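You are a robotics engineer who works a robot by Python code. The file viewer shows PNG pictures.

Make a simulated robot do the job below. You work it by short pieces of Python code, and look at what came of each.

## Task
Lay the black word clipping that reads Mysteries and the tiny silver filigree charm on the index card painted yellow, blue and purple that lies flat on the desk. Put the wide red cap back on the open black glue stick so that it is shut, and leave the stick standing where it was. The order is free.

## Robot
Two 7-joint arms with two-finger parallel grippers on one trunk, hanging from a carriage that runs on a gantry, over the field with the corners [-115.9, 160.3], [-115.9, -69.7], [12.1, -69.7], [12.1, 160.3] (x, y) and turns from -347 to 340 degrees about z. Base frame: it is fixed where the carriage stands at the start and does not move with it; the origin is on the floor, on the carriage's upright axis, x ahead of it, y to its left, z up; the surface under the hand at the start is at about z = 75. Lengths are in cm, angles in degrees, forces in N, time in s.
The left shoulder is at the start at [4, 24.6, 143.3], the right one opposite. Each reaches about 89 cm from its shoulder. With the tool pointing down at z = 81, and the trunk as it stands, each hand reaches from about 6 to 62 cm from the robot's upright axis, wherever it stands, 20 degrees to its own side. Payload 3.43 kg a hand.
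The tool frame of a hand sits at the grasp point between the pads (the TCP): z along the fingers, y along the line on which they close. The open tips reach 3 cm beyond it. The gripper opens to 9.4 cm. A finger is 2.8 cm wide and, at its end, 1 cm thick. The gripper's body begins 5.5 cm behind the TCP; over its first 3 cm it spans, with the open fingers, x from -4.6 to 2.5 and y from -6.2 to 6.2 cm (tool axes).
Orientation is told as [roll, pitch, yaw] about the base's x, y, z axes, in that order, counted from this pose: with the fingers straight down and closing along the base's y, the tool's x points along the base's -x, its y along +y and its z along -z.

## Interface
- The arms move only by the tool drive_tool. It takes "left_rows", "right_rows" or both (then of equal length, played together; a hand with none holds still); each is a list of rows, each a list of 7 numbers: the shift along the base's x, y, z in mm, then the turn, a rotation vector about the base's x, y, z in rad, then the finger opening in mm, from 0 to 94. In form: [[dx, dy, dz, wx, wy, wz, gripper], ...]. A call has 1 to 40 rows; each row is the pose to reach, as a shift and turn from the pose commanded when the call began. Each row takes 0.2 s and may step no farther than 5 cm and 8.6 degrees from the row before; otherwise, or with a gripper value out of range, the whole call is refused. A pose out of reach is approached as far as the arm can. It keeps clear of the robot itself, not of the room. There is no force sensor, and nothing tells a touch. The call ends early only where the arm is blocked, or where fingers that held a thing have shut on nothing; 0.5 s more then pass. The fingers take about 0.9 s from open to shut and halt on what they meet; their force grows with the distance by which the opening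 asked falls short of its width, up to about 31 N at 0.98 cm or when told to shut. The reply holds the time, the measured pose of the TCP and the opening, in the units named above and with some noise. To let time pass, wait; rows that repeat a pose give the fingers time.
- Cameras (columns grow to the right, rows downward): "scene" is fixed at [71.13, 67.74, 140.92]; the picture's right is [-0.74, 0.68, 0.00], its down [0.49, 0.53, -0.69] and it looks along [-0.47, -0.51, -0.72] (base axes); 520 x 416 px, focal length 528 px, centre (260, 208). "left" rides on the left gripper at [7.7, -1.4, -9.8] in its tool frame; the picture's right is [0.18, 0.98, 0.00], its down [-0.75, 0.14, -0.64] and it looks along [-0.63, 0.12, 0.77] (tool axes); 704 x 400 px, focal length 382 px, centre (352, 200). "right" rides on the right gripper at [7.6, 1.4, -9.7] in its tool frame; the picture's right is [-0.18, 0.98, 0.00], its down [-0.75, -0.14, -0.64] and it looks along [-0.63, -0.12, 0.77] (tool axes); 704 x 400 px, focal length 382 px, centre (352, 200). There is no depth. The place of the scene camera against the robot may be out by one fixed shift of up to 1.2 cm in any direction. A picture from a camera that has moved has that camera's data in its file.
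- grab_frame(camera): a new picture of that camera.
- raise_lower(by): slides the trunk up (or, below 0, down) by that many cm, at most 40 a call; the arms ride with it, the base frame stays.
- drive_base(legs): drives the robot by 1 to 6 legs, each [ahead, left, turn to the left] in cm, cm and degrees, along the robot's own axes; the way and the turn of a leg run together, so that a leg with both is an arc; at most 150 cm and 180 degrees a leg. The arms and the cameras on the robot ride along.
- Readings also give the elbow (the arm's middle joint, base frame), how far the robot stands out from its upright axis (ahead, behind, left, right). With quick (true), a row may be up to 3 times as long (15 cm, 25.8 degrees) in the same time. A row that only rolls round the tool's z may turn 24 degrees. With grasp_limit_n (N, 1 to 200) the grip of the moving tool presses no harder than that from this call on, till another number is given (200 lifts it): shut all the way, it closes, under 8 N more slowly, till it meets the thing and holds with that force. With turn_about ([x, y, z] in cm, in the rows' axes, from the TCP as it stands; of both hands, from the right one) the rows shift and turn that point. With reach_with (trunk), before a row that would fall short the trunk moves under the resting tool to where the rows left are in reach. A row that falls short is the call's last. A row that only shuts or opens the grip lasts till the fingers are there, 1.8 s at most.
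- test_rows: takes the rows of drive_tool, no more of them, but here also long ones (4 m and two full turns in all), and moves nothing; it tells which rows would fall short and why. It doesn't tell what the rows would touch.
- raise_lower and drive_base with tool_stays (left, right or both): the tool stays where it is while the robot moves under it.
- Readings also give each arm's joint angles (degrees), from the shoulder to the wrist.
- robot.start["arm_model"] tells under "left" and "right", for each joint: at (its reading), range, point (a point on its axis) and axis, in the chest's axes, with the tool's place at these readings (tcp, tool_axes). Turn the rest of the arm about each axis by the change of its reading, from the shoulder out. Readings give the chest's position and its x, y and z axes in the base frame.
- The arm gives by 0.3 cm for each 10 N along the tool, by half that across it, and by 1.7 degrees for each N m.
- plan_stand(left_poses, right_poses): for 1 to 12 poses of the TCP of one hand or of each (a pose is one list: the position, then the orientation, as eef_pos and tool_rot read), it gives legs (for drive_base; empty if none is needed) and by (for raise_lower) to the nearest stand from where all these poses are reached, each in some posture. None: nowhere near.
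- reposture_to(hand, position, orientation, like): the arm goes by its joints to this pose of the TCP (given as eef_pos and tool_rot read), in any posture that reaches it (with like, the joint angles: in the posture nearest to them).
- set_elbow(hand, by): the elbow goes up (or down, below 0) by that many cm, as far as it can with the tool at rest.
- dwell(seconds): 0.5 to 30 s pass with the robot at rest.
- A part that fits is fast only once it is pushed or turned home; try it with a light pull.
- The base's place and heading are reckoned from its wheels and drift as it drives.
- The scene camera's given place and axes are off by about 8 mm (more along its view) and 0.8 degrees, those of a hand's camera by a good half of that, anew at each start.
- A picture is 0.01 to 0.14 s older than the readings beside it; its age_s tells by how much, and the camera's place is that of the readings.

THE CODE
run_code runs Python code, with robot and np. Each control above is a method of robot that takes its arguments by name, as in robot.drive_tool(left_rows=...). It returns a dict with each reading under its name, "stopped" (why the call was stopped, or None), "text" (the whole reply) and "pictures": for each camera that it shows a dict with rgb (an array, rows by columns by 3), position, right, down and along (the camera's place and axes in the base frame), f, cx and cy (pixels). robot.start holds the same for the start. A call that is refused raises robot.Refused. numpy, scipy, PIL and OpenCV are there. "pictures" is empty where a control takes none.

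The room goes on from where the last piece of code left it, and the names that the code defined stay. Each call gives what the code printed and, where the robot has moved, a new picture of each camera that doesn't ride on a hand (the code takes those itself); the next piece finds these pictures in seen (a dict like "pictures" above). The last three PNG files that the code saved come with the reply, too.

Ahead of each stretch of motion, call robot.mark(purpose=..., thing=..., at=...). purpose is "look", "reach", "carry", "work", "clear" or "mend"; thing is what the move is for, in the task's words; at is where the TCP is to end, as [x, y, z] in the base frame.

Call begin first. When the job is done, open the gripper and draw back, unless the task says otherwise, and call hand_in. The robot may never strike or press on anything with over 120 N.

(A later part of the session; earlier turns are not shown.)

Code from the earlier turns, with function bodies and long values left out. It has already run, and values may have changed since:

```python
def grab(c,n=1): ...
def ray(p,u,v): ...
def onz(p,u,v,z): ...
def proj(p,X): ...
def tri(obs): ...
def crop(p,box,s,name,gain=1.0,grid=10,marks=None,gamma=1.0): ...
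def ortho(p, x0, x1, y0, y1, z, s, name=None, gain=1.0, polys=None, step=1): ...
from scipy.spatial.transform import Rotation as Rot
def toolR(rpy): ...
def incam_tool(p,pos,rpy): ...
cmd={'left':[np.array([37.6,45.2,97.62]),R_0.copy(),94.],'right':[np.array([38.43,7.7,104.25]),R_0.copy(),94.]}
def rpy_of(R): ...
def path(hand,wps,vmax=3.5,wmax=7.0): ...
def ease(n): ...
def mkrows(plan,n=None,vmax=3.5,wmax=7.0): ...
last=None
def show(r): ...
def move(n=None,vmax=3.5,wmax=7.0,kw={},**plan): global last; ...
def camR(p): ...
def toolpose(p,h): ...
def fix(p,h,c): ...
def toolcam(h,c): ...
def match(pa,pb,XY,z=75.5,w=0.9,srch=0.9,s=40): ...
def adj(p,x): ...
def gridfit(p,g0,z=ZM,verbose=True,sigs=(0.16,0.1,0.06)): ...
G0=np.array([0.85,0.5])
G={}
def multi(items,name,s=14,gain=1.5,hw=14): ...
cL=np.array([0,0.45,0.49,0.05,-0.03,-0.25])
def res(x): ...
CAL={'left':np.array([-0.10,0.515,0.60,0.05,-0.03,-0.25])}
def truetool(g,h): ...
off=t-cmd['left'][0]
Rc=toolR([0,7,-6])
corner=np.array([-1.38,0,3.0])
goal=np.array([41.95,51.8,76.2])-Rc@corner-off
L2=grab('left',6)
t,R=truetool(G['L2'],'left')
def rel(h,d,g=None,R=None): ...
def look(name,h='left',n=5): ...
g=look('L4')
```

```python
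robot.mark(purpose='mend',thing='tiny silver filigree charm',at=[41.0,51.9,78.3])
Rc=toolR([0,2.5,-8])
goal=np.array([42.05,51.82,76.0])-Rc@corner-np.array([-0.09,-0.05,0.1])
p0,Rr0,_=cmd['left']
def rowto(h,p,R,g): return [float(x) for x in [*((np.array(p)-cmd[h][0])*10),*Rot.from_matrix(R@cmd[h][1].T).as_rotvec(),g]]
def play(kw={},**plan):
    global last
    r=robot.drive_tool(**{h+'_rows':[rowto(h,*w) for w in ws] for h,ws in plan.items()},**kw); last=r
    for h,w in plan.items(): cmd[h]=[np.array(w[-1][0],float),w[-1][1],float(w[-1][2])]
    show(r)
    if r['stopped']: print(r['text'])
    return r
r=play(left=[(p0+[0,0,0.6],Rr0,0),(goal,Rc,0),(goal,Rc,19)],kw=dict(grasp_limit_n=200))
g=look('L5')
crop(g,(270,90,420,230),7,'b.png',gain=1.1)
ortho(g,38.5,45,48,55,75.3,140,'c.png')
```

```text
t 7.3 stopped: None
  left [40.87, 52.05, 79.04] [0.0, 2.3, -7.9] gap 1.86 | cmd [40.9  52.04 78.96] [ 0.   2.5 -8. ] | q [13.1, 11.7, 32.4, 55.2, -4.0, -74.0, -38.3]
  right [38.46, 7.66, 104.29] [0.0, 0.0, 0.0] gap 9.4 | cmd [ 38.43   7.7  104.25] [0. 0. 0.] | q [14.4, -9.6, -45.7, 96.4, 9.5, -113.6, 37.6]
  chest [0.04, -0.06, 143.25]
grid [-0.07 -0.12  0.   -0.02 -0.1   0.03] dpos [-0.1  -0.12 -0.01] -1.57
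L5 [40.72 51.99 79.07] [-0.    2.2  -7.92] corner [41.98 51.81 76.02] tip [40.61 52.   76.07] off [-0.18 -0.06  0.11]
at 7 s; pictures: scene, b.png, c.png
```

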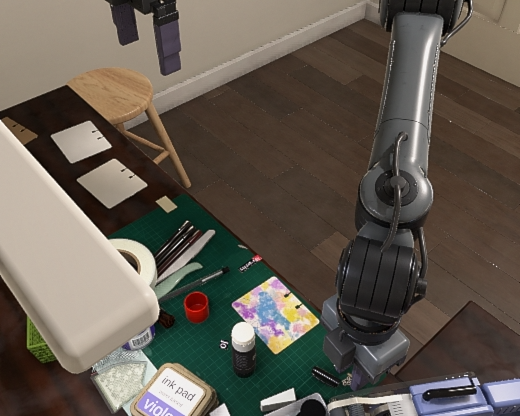

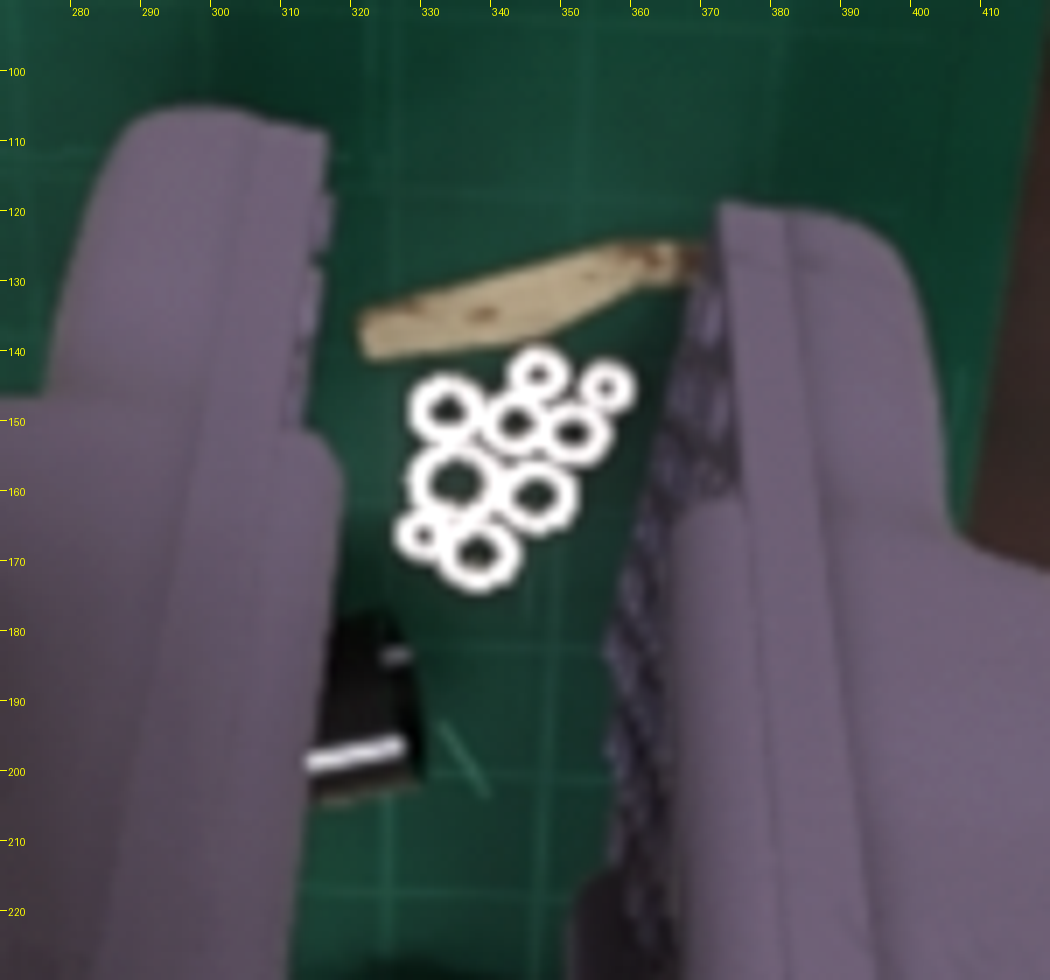

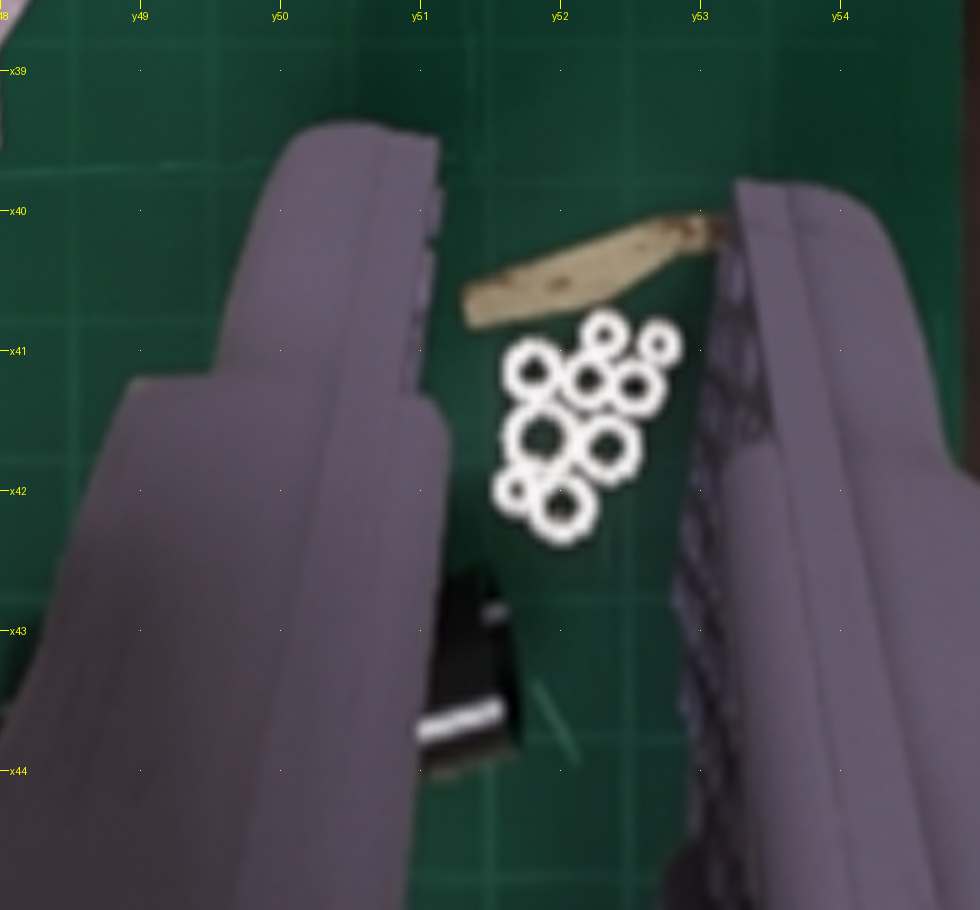

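```python
r=move(left=[rel('left',[0.15,0.3,-0.80])],n=3)
g=look('L6')
crop(g,(270,90,420,230),7,'b.png',gain=1.1)
```

```text
t 8.2 stopped: None
  left [41.04, 52.24, 78.32] [0.0, 2.4, -7.9] gap 1.83 | cmd [41.05 52.34 78.16] [ 0.   2.5 -8. ] | q [14.1, 12.4, 32.1, 52.1, -3.9, -72.3, -38.3]
  right [38.47, 7.66, 104.28] [0.0, 0.0, 0.0] gap 9.4 | cmd [ 38.43   7.7  104.25] [0. 0. 0.] | q [14.4, -9.6, -45.7, 96.4, 9.5, -113.5, 37.6]
  chest [0.05, -0.06, 143.26]
grid [ 0.04 -0.12  0.18 -0.02 -0.01 -0.04] dpos [-0.06 -0.04  0.17] -1.56
L6 [40.89 52.17 78.35] [ 0.    2.26 -7.91] corner [42.14 51.99 75.3 ] tip [40.78 52.18 75.35] off [-0.16 -0.18  0.19]
at 8 s; pictures: scene, b.png
```

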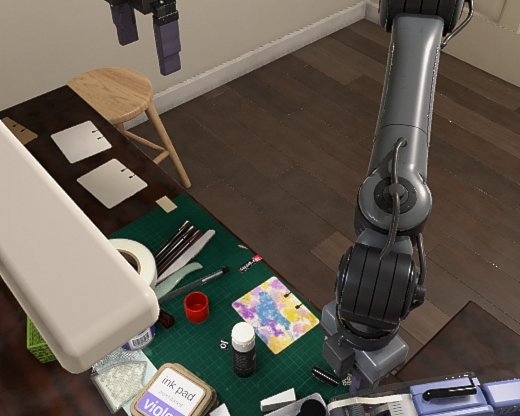

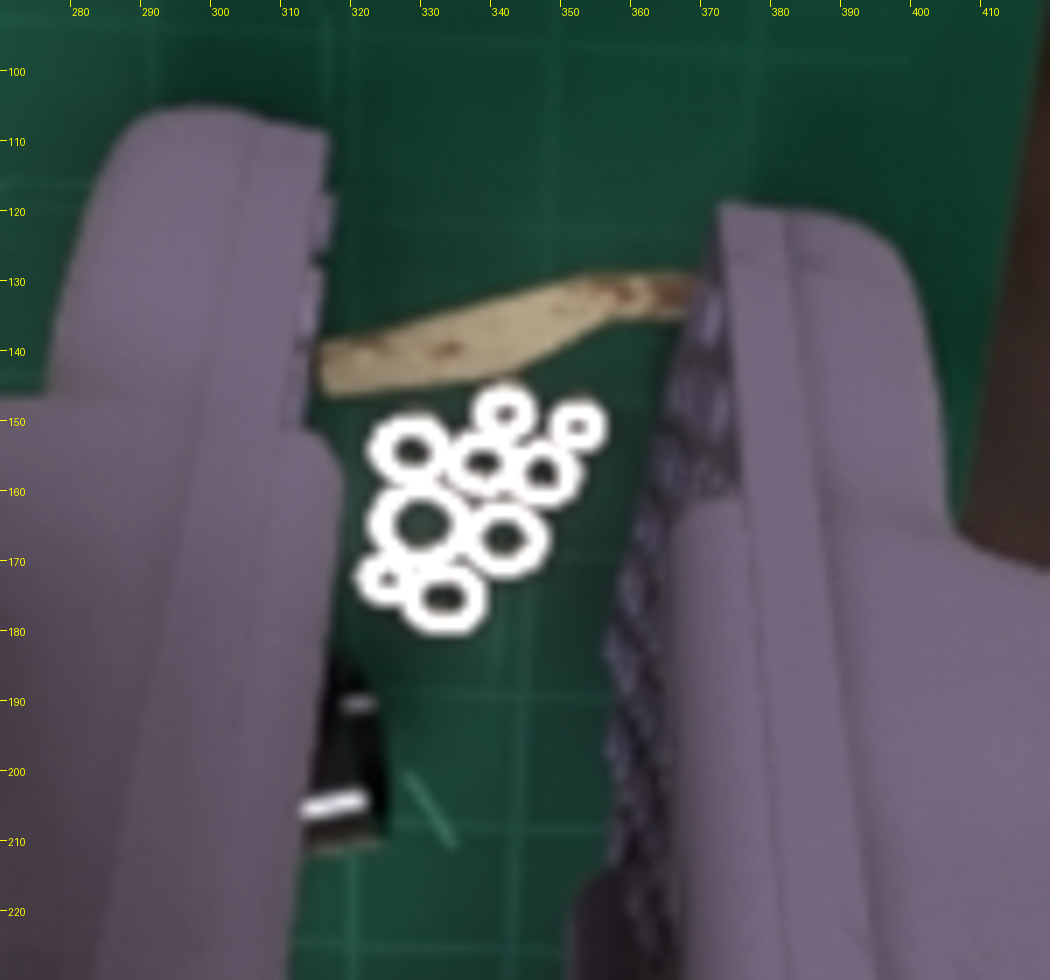

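```python
robot.mark(purpose='reach',thing='tiny silver filigree charm',at=[41.0,52.3,78.3])
r=play(left=[rel('left',[0,0,0],g=0)],kw=dict(grasp_limit_n=3.5))
g=look('L7')
crop(g,(270,90,420,230),7,'b.png',gain=1.1)
```

```text
t 9.1 stopped: None
  left [41.06, 52.28, 78.32] [0.0, 2.4, -7.9] gap 1.05 | cmd [41.05 52.34 78.16] [ 0.   2.5 -8. ] | q [14.2, 12.4, 32.1, 52.0, -3.9, -72.2, -38.3]
  right [38.48, 7.66, 104.28] [0.0, 0.0, 0.0] gap 9.4 | cmd [ 38.43   7.7  104.25] [0. 0. 0.] | q [14.4, -9.6, -45.7, 96.4, 9.5, -113.5, 37.6]
  chest [0.05, -0.06, 143.26]
grid [ 0.04 -0.12  0.16 -0.05 -0.02 -0.04] dpos [-0.06 -0.04  0.16] -1.54
L7 [40.92 52.2  78.34] [-0.03  2.22 -7.92] corner [42.17 52.02 75.29] tip [40.8  52.21 75.34] off [-0.14 -0.15  0.18]
at 9 s; pictures: scene, b.png
```

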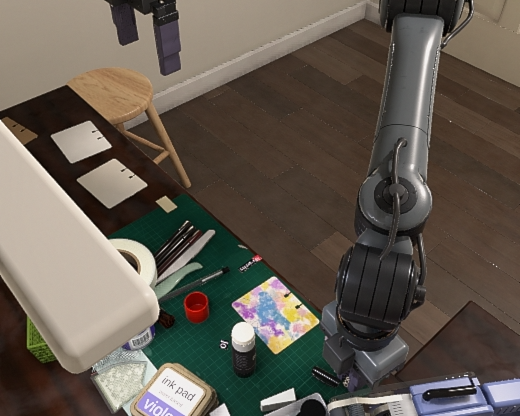

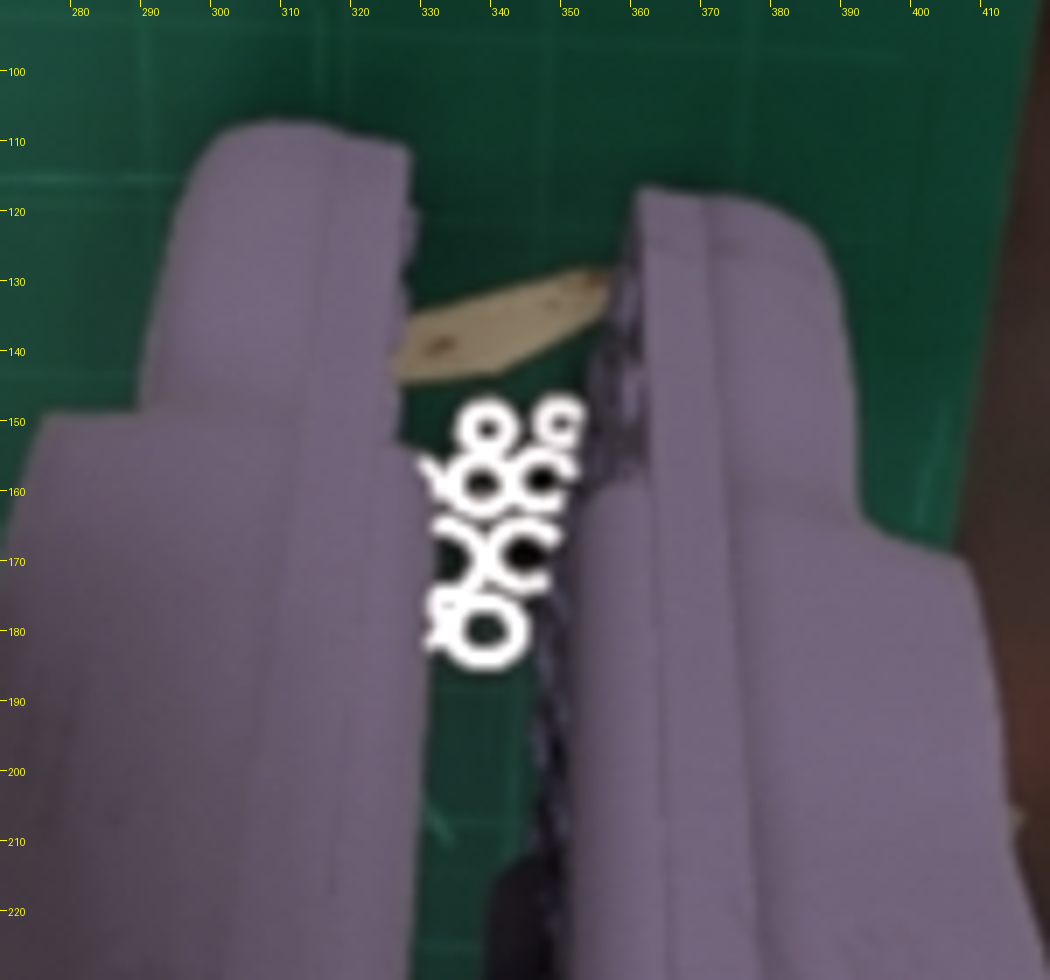

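```python
p0=cmd['left'][0].copy()
Rp=toolR([0,1.0,-5])
pl=np.array([40.6,41.0,78.42])
robot.mark(purpose='carry',thing='tiny silver filigree charm',at=[float(x) for x in pl])
r=move(left=[(p0+[-0.1,-0.05,1.8],Rc,0),(np.array([40.7,47,81.4]),toolR([0,2,-7]),0),(pl+[0,0.3,2.0],Rp,0),(pl+[0,0,0.8],Rp,0)],vmax=2.2)
g=look('L8')
crop(g,(0,0,704,400),2,'a.png',grid=50)
crop(g,(270,90,420,230),7,'b.png',gain=1.1)
```

```text
t 11.5 stopped: None
  left [40.67, 41.06, 79.05] [0.0, 1.1, -4.9] gap 1.01 | cmd [40.6  41.   79.22] [ 0.  1. -5.] | q [4.7, 2.3, 23.1, 70.8, 1.6, -77.1, -29.6]
  right [38.48, 7.66, 104.28] [0.0, 0.0, 0.0] gap 9.4 | cmd [ 38.43   7.7  104.25] [0. 0. 0.] | q [14.4, -9.6, -45.7, 96.4, 9.5, -113.5, 37.6]
  chest [0.05, -0.06, 143.25]
grid [-0.05 -0.24  0.02 -0.07 -0.03 -0.03] dpos [-0.07 -0.22  0.01] -1.63
L8 [40.52 40.97 79.2 ] [ 0.09  1.23 -4.92] corner [41.83 40.86 76.17] tip [40.46 40.98 76.2 ] off [-0.08 -0.03 -0.02]
at 12 s; pictures: scene, a.png, b.png
```

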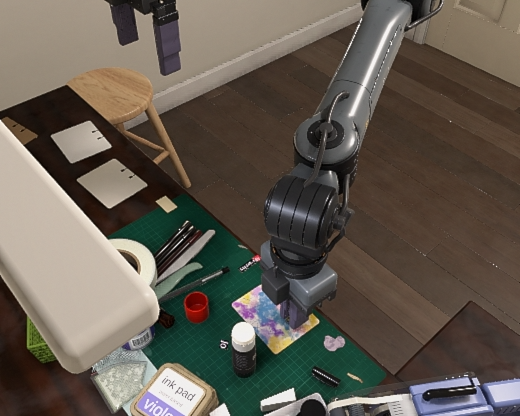

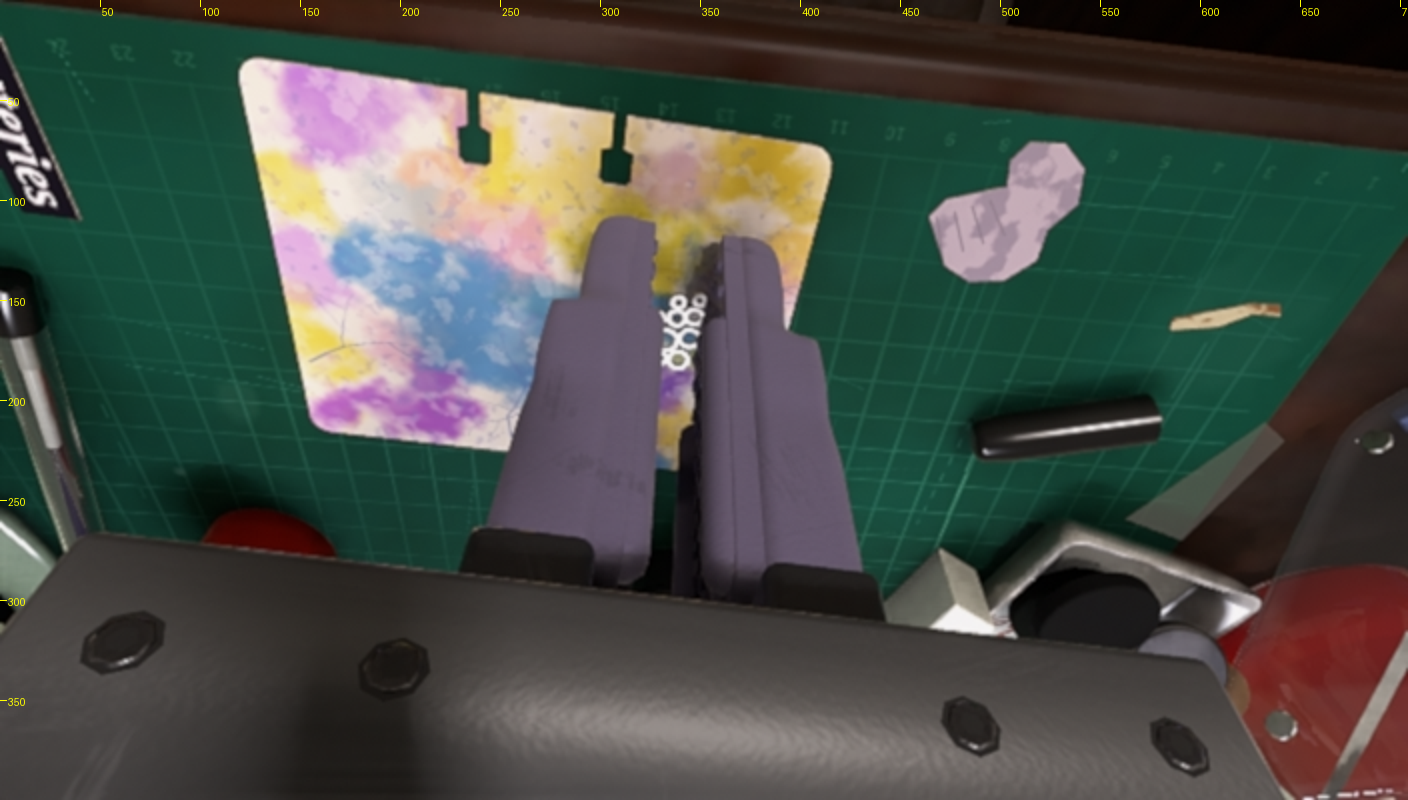

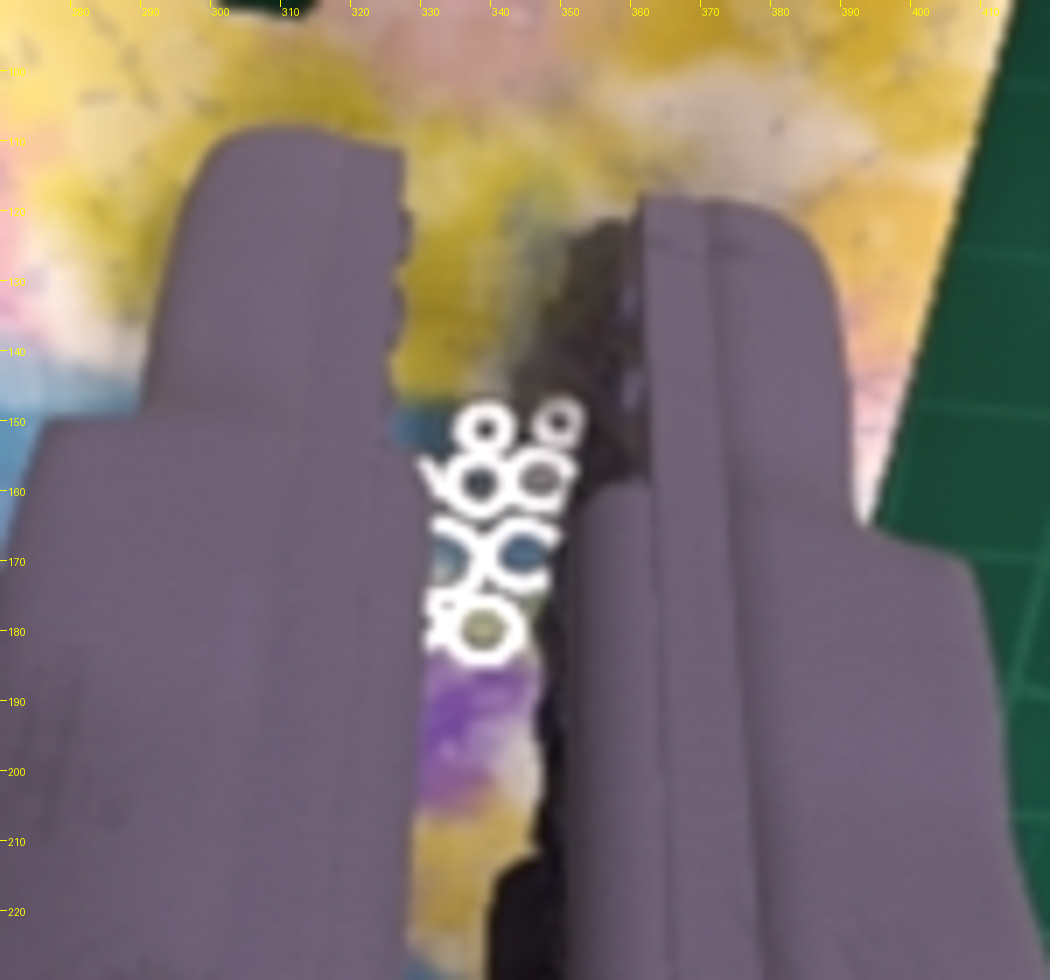

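```python
print(onz(g,12.5,105.5,75.23),onz(g,40.5,110,75.23))
r=move(left=[rel('left',[0.1,-0.1,-0.82])],n=3)
robot.mark(purpose='clear',thing='tiny silver filigree charm',at=[40.7,40.9,80.4])
r=play(left=[rel('left',[0,0,0],g=18)])
g=look('L9')
crop(g,(270,90,420,230),5,'b.png',gain=1.1)
p0=cmd['left'][0].copy()
robot.mark(purpose='reach',thing='black word clipping that reads Mysteries',at=[38.5,29.0,78.3])
Rv=toolR([0,0,0])
r=move(left=[(p0+[0,-0.1,1.6],Rp,18),(np.array([39.5,35,81.2]),toolR([0,0.5,-2]),18),(np.array([38.5,29.05,80.0]),Rv,18)],vmax=2.6)
g=look('L10')
crop(g,(0,0,704,400),2,'a.png',grid=50)
ortho(g,34.5,42.5,25,33,75.22,120,'c.png',gain=1.3)
```

```text
[40.5  28.74 75.23] [40.59 29.71 75.23]
t 12.4 stopped: None
  left [40.65, 40.83, 78.31] [0.0, 1.1, -4.9] gap 1.01 | cmd [40.7 40.9 78.4] [ 0.  1. -5.] | q [5.1, 2.4, 22.9, 69.0, 1.7, -75.7, -29.5]
  right [38.47, 7.65, 104.27] [0.0, 0.0, 0.0] gap 9.4 | cmd [ 38.43   7.7  104.25] [0. 0. 0.] | q [14.4, -9.6, -45.7, 96.4, 9.5, -113.5, 37.6]
  chest [0.05, -0.06, 143.25]
t 13.0 stopped: None
  left [40.67, 40.82, 78.32] [0.0, 1.1, -4.9] gap 1.8 | cmd [40.7 40.9 78.4] [ 0.  1. -5.] | q [5.1, 2.4, 22.9, 69.0, 1.7, -75.7, -29.5]
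  right [38.48, 7.66, 104.28] [0.0, 0.0, 0.0] gap 9.4 | cmd [ 38.43   7.7  104.25] [0. 0. 0.] | q [14.4, -9.6, -45.7, 96.4, 9.5, -113.5, 37.6]
  chest [0.05, -0.06, 143.25]
grid [-0.02 -0.12  0.08  0.03 -0.01  0.05] dpos [-0.07 -0.14  0.08] -1.57
L9 [40.52 40.8  78.43] [ 0.07  1.25 -4.94] corner [41.83 40.7  75.4 ] tip [40.46 40.81 75.43] off [-0.18 -0.1   0.03]
t 15.3 stopped: None
  left [38.47, 29.17, 80.09] [0.1, 0.1, -0.3] gap 1.8 | cmd [38.5  29.05 80.  ] [0. 0. 0.] | q [-4.6, -2.7, 7.3, 83.4, 11.1, -78.4, -18.6]
  right [38.48, 7.66, 104.28] [0.0, 0.0, 0.0] gap 9.4 | cmd [ 38.43   7.7  104.25] [0. 0. 0.] | q [14.4, -9.6, -45.7, 96.4, 9.5, -113.5, 37.6]
  chest [0.05, -0.06, 143.25]
grid [-0.25 -0.06 -0.09  0.07  0.14 -0.01] dpos [-0.14 -0.07 -0.07] -1.53
L10 [38.38 29.02 80.12] [ 0.14  0.18 -0.3 ] corner [39.75 29.02 77.12] tip [38.37 29.03 77.12] off [-0.12 -0.03  0.12]
at 15 s; pictures: scene, b.png, a.png, c.png
```

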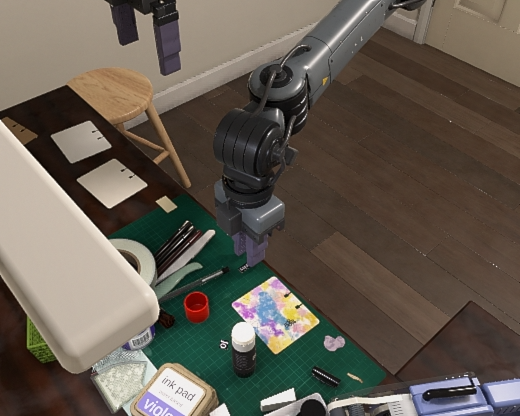

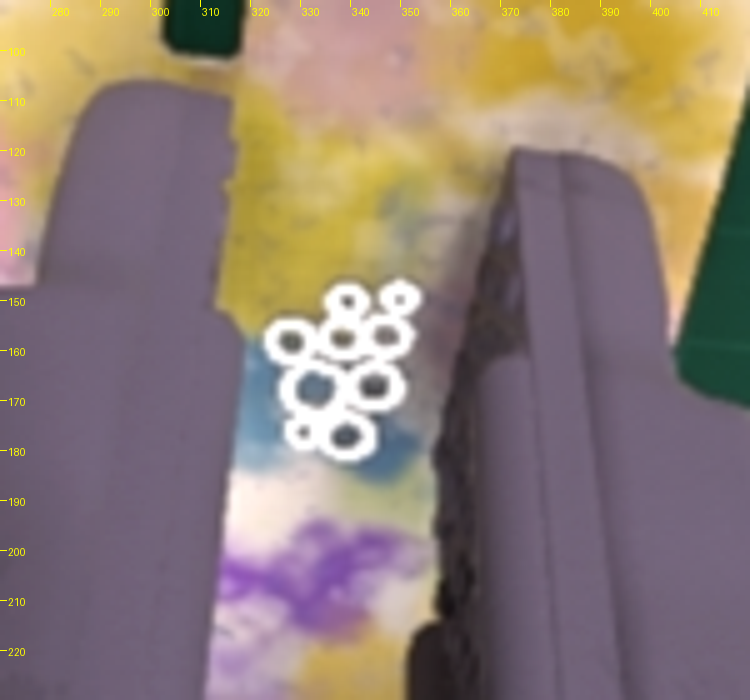

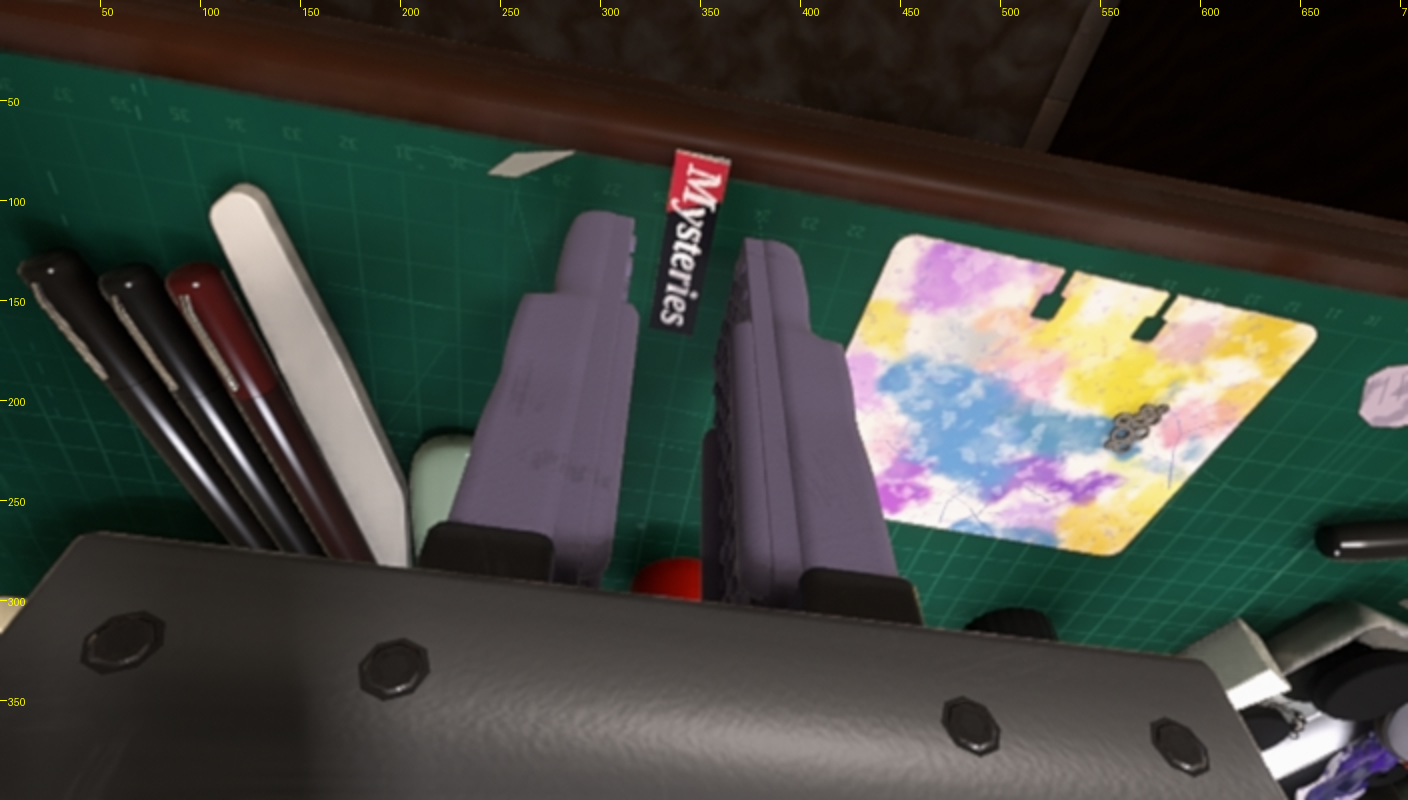

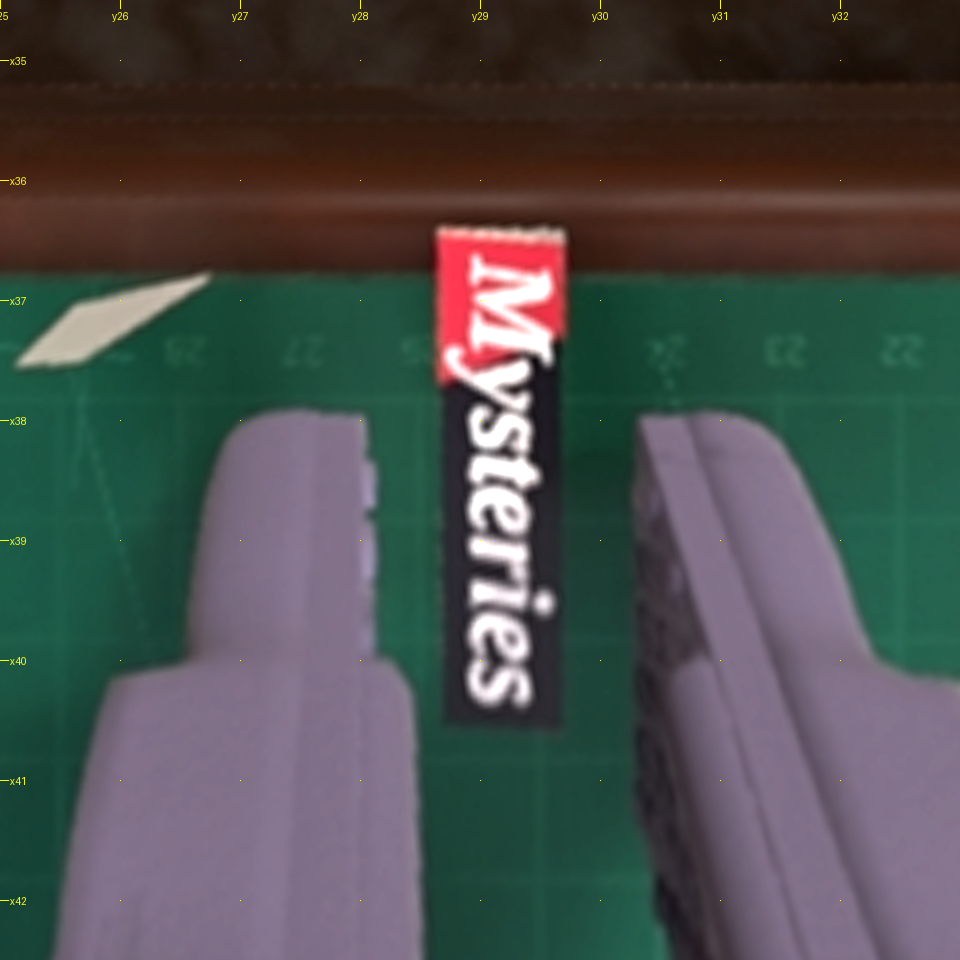

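```python
CAL['left']=np.array([-0.044,0.508,0.51,0.05,-0.03,-0.25]); corner=np.array([-1.4,0,3.0])
t,R=truetool(G['L10'],'left'); c=t+R@corner; print(c)
d=np.array([36.68,29.19,75.6])-c
robot.mark(purpose='reach',thing='black word clipping that reads Mysteries',at=[35.4,29.2,78.05])
r=move(left=[rel('left',d)],n=4)
g=look('L11')
crop(g,(270,90,420,260),6,'b.png',gain=1.3)
ortho(g,33.5,41.5,25,33,75.22,120,'c.png',gain=1.3)
```

```text
[39.83 29.03 77.03]
t 16.5 stopped: None
  left [35.22, 29.12, 78.57] [0.1, 0.1, -0.3] gap 1.8 | cmd [35.35 29.21 78.57] [0. 0. 0.] | q [-9.0, -3.8, 8.7, 85.4, 10.2, -75.8, -19.3]
  right [38.46, 7.66, 104.27] [0.0, 0.0, 0.0] gap 9.4 | cmd [ 38.43   7.7  104.25] [0. 0. 0.] | q [14.4, -9.6, -45.7, 96.4, 9.5, -113.5, 37.6]
  chest [0.04, -0.06, 143.25]
grid [-0.15 -0.08 -0.09  0.03  0.08  0.03] dpos [-0.04 -0.09 -0.07] -1.44
L11 [35.17 29.13 78.55] [ 0.1   0.16 -0.29] corner [36.56 29.12 75.54] tip [35.16 29.13 75.55] off [-0.18 -0.08 -0.03]
at 16 s; pictures: scene, b.png, c.png
```

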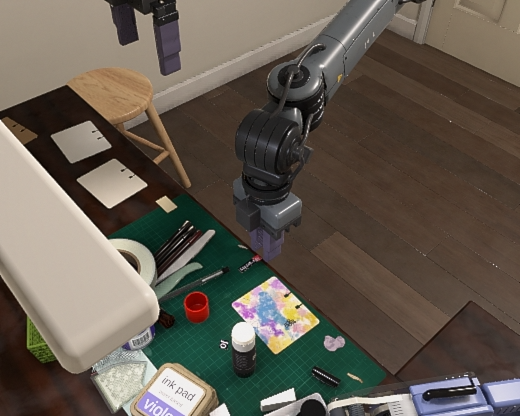

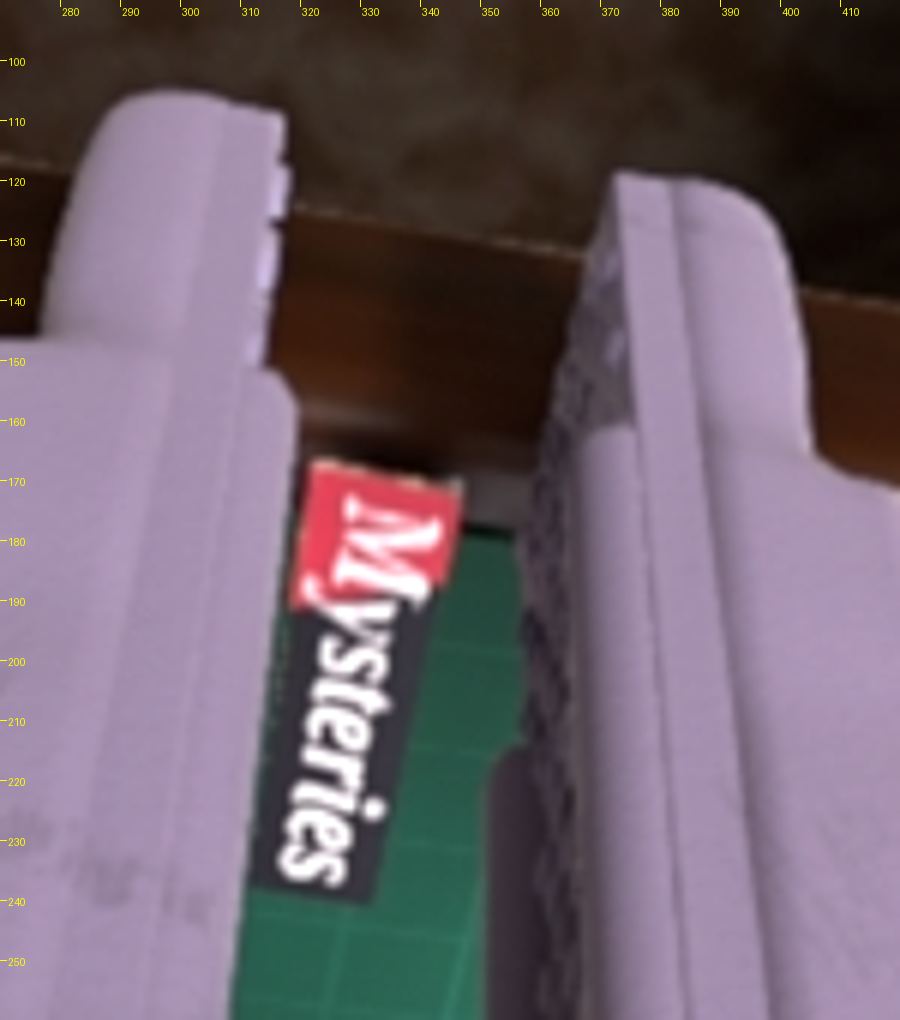

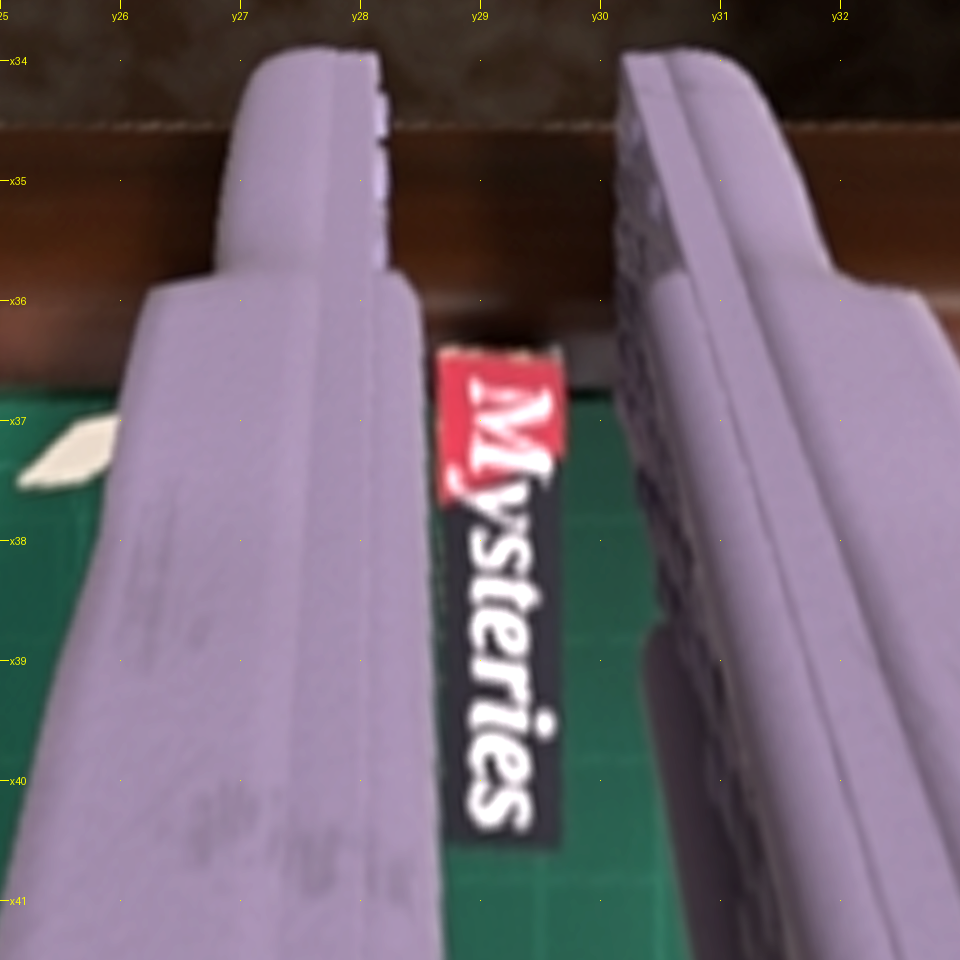

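```python
r=play(left=[rel('left',[0.11,0.05,-0.2]),rel('left',[0.13,0.06,-0.49])])
g=look('L12')
crop(g,(270,90,420,260),6,'b.png',gain=1.3)
ortho(g,33.5,41.5,25,33,75.22,120,'c.png',gain=1.6)
```

```text
t 17.3 stopped: None
  left [35.34, 29.3, 78.01] [0.1, 0.1, -0.2] gap 1.8 | cmd [35.48 29.27 78.08] [0. 0. 0.] | q [-8.0, -4.7, 9.3, 83.9, 13.0, -74.9, -22.7]
  right [38.48, 7.65, 104.28] [0.0, 0.0, 0.0] gap 9.4 | cmd [ 38.43   7.7  104.25] [0. 0. 0.] | q [14.5, -9.6, -45.7, 96.4, 9.5, -113.6, 37.6]
  chest [0.05, -0.06, 143.23]
grid [-0.19 -0.05 -0.05  0.05  0.03 -0.16] dpos [-0.13 -0.03 -0.05] -1.41
L12 [35.43 29.14 78.07] [ 0.06  0.11 -0.32] corner [36.83 29.13 75.07] tip [35.43 29.14 75.07] off [-0.05 -0.13 -0.01]
at 17 s; pictures: scene, b.png, c.png
```

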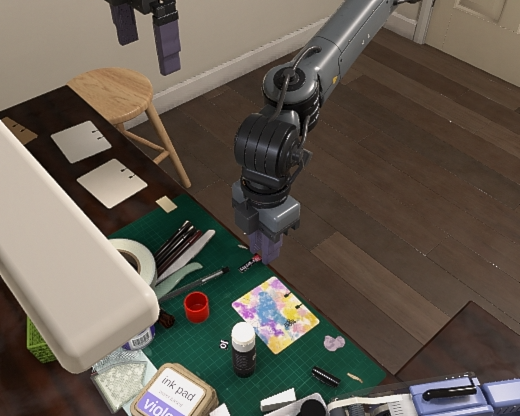

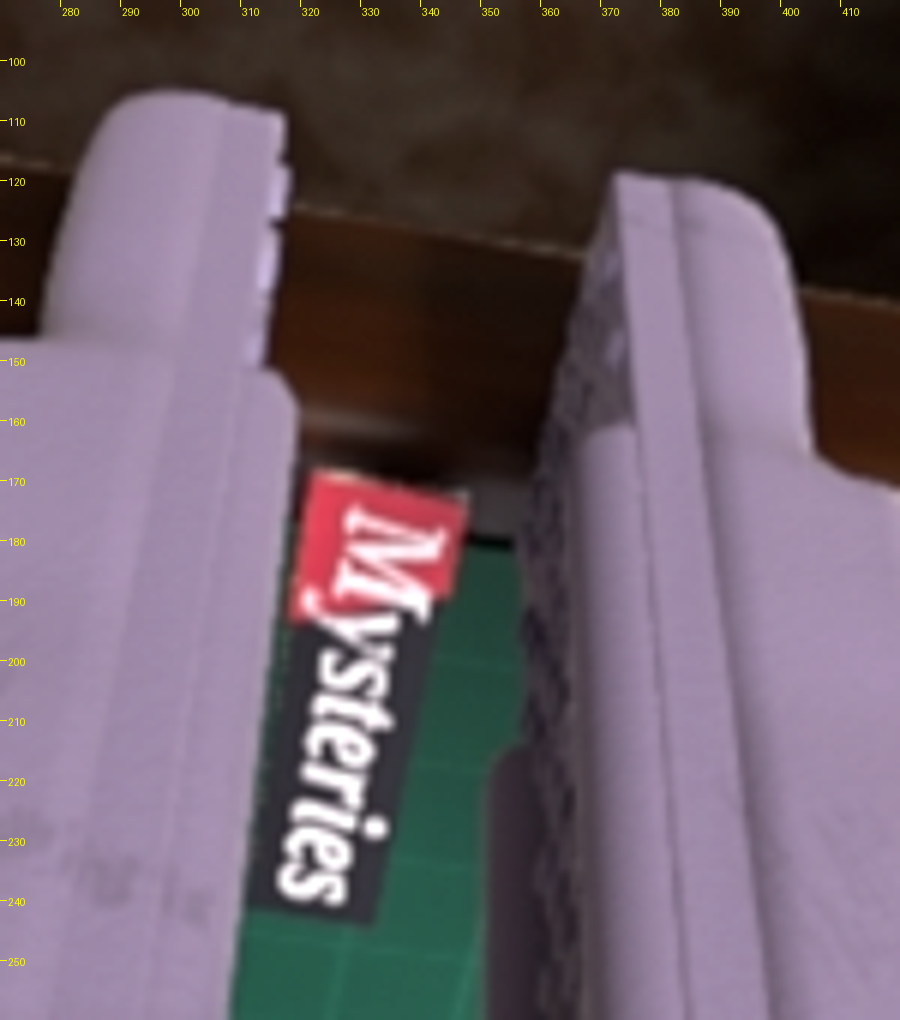

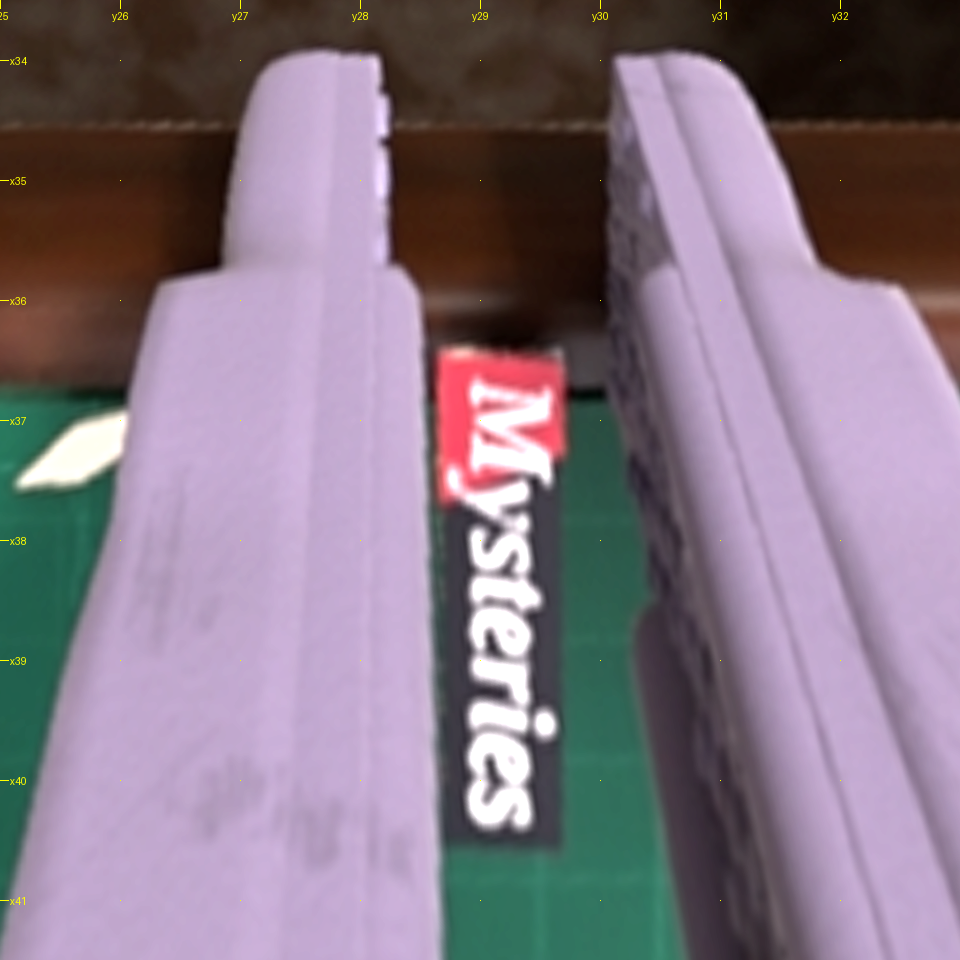

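```python
r=play(left=[rel('left',[0,0,0],g=0)],kw=dict(grasp_limit_n=3))
g=look('L13')
crop(g,(270,90,420,260),6,'b.png',gain=1.3)
```

```text
t 18.4 stopped: None
  left [35.3, 29.32, 77.99] [0.0, 0.0, 0.1] gap 0.94 | cmd [35.48 29.27 78.08] [0. 0. 0.] | q [-8.1, -4.8, 9.5, 83.9, 13.0, -74.8, -22.6]
  right [38.47, 7.66, 104.28] [0.0, 0.0, 0.0] gap 9.4 | cmd [ 38.43   7.7  104.25] [0. 0. 0.] | q [14.5, -9.6, -45.7, 96.4, 9.5, -113.6, 37.6]
  chest [0.05, -0.06, 143.22]
grid [-0.03 -0.04  0.03 -0.03  0.05 -0.01] dpos [-0.06 -0.03  0.04] -1.4
L13 [35.38 29.2  78.05] [0.01 0.07 0.11] corner [36.78 29.2  75.05] tip [35.38 29.2  75.05] off [-0.1  -0.07 -0.03]
at 18 s; pictures: scene, b.png
```

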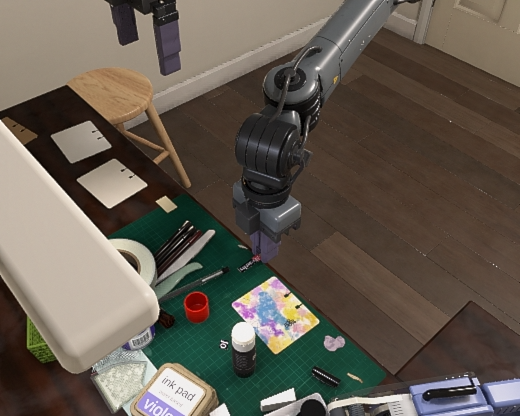

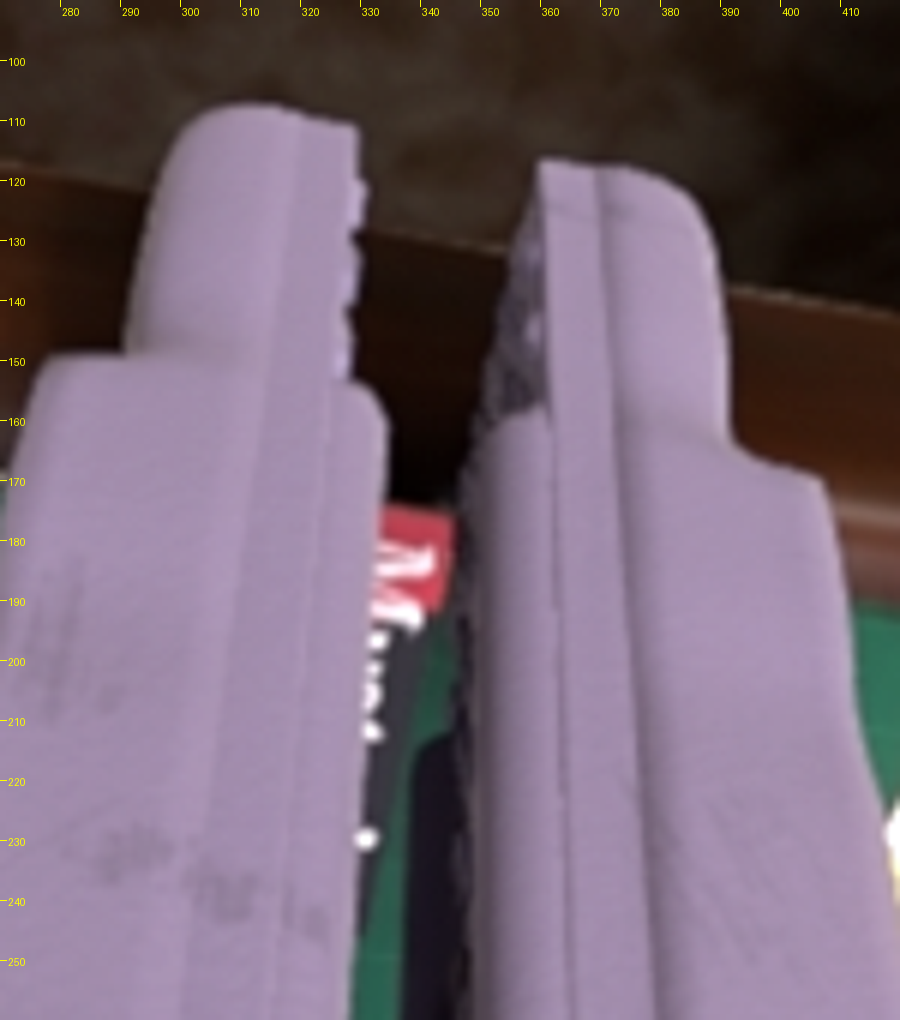

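```python
robot.mark(purpose='carry',thing='black word clipping that reads Mysteries',at=[39.0,36.6,78.25])
r=play(left=[rel('left',[0,0,0.25]),rel('left',[0.05,0,0.7]),rel('left',[0.4,0.3,1.2]),rel('left',[0.7,0.7,1.4])])
g=look('L14')
crop(g,(270,90,420,260),6,'b.png',gain=1.3)
S=grab('scene',5); crop(S,(210,220,310,310),10,'a.png',gain=1.3)
```

```text
t 19.5 stopped: None
  left [36.22, 29.94, 79.51] [0.0, 0.0, 0.1] gap 0.98 | cmd [36.18 29.97 79.48] [0. 0. 0.] | q [-7.7, -4.2, 9.6, 86.0, 13.1, -77.4, -22.7]
  right [38.49, 7.67, 104.28] [0.0, 0.0, 0.0] gap 9.4 | cmd [ 38.43   7.7  104.25] [0. 0. 0.] | q [14.5, -9.6, -45.7, 96.4, 9.5, -113.6, 37.6]
  chest [0.06, -0.05, 143.22]
grid [-1.2  -0.36 -0.65 -0.42 -1.66 -0.53] dpos [-0.98 -0.11 -1.01] -0.95
L14 [35.47 29.67 78.87] [-0.38 -1.69 -0.36] corner [36.96 29.64 75.92] tip [35.56 29.65 75.87] off [-0.71 -0.3  -0.61]
at 20 s; pictures: scene, b.png, a.png
```

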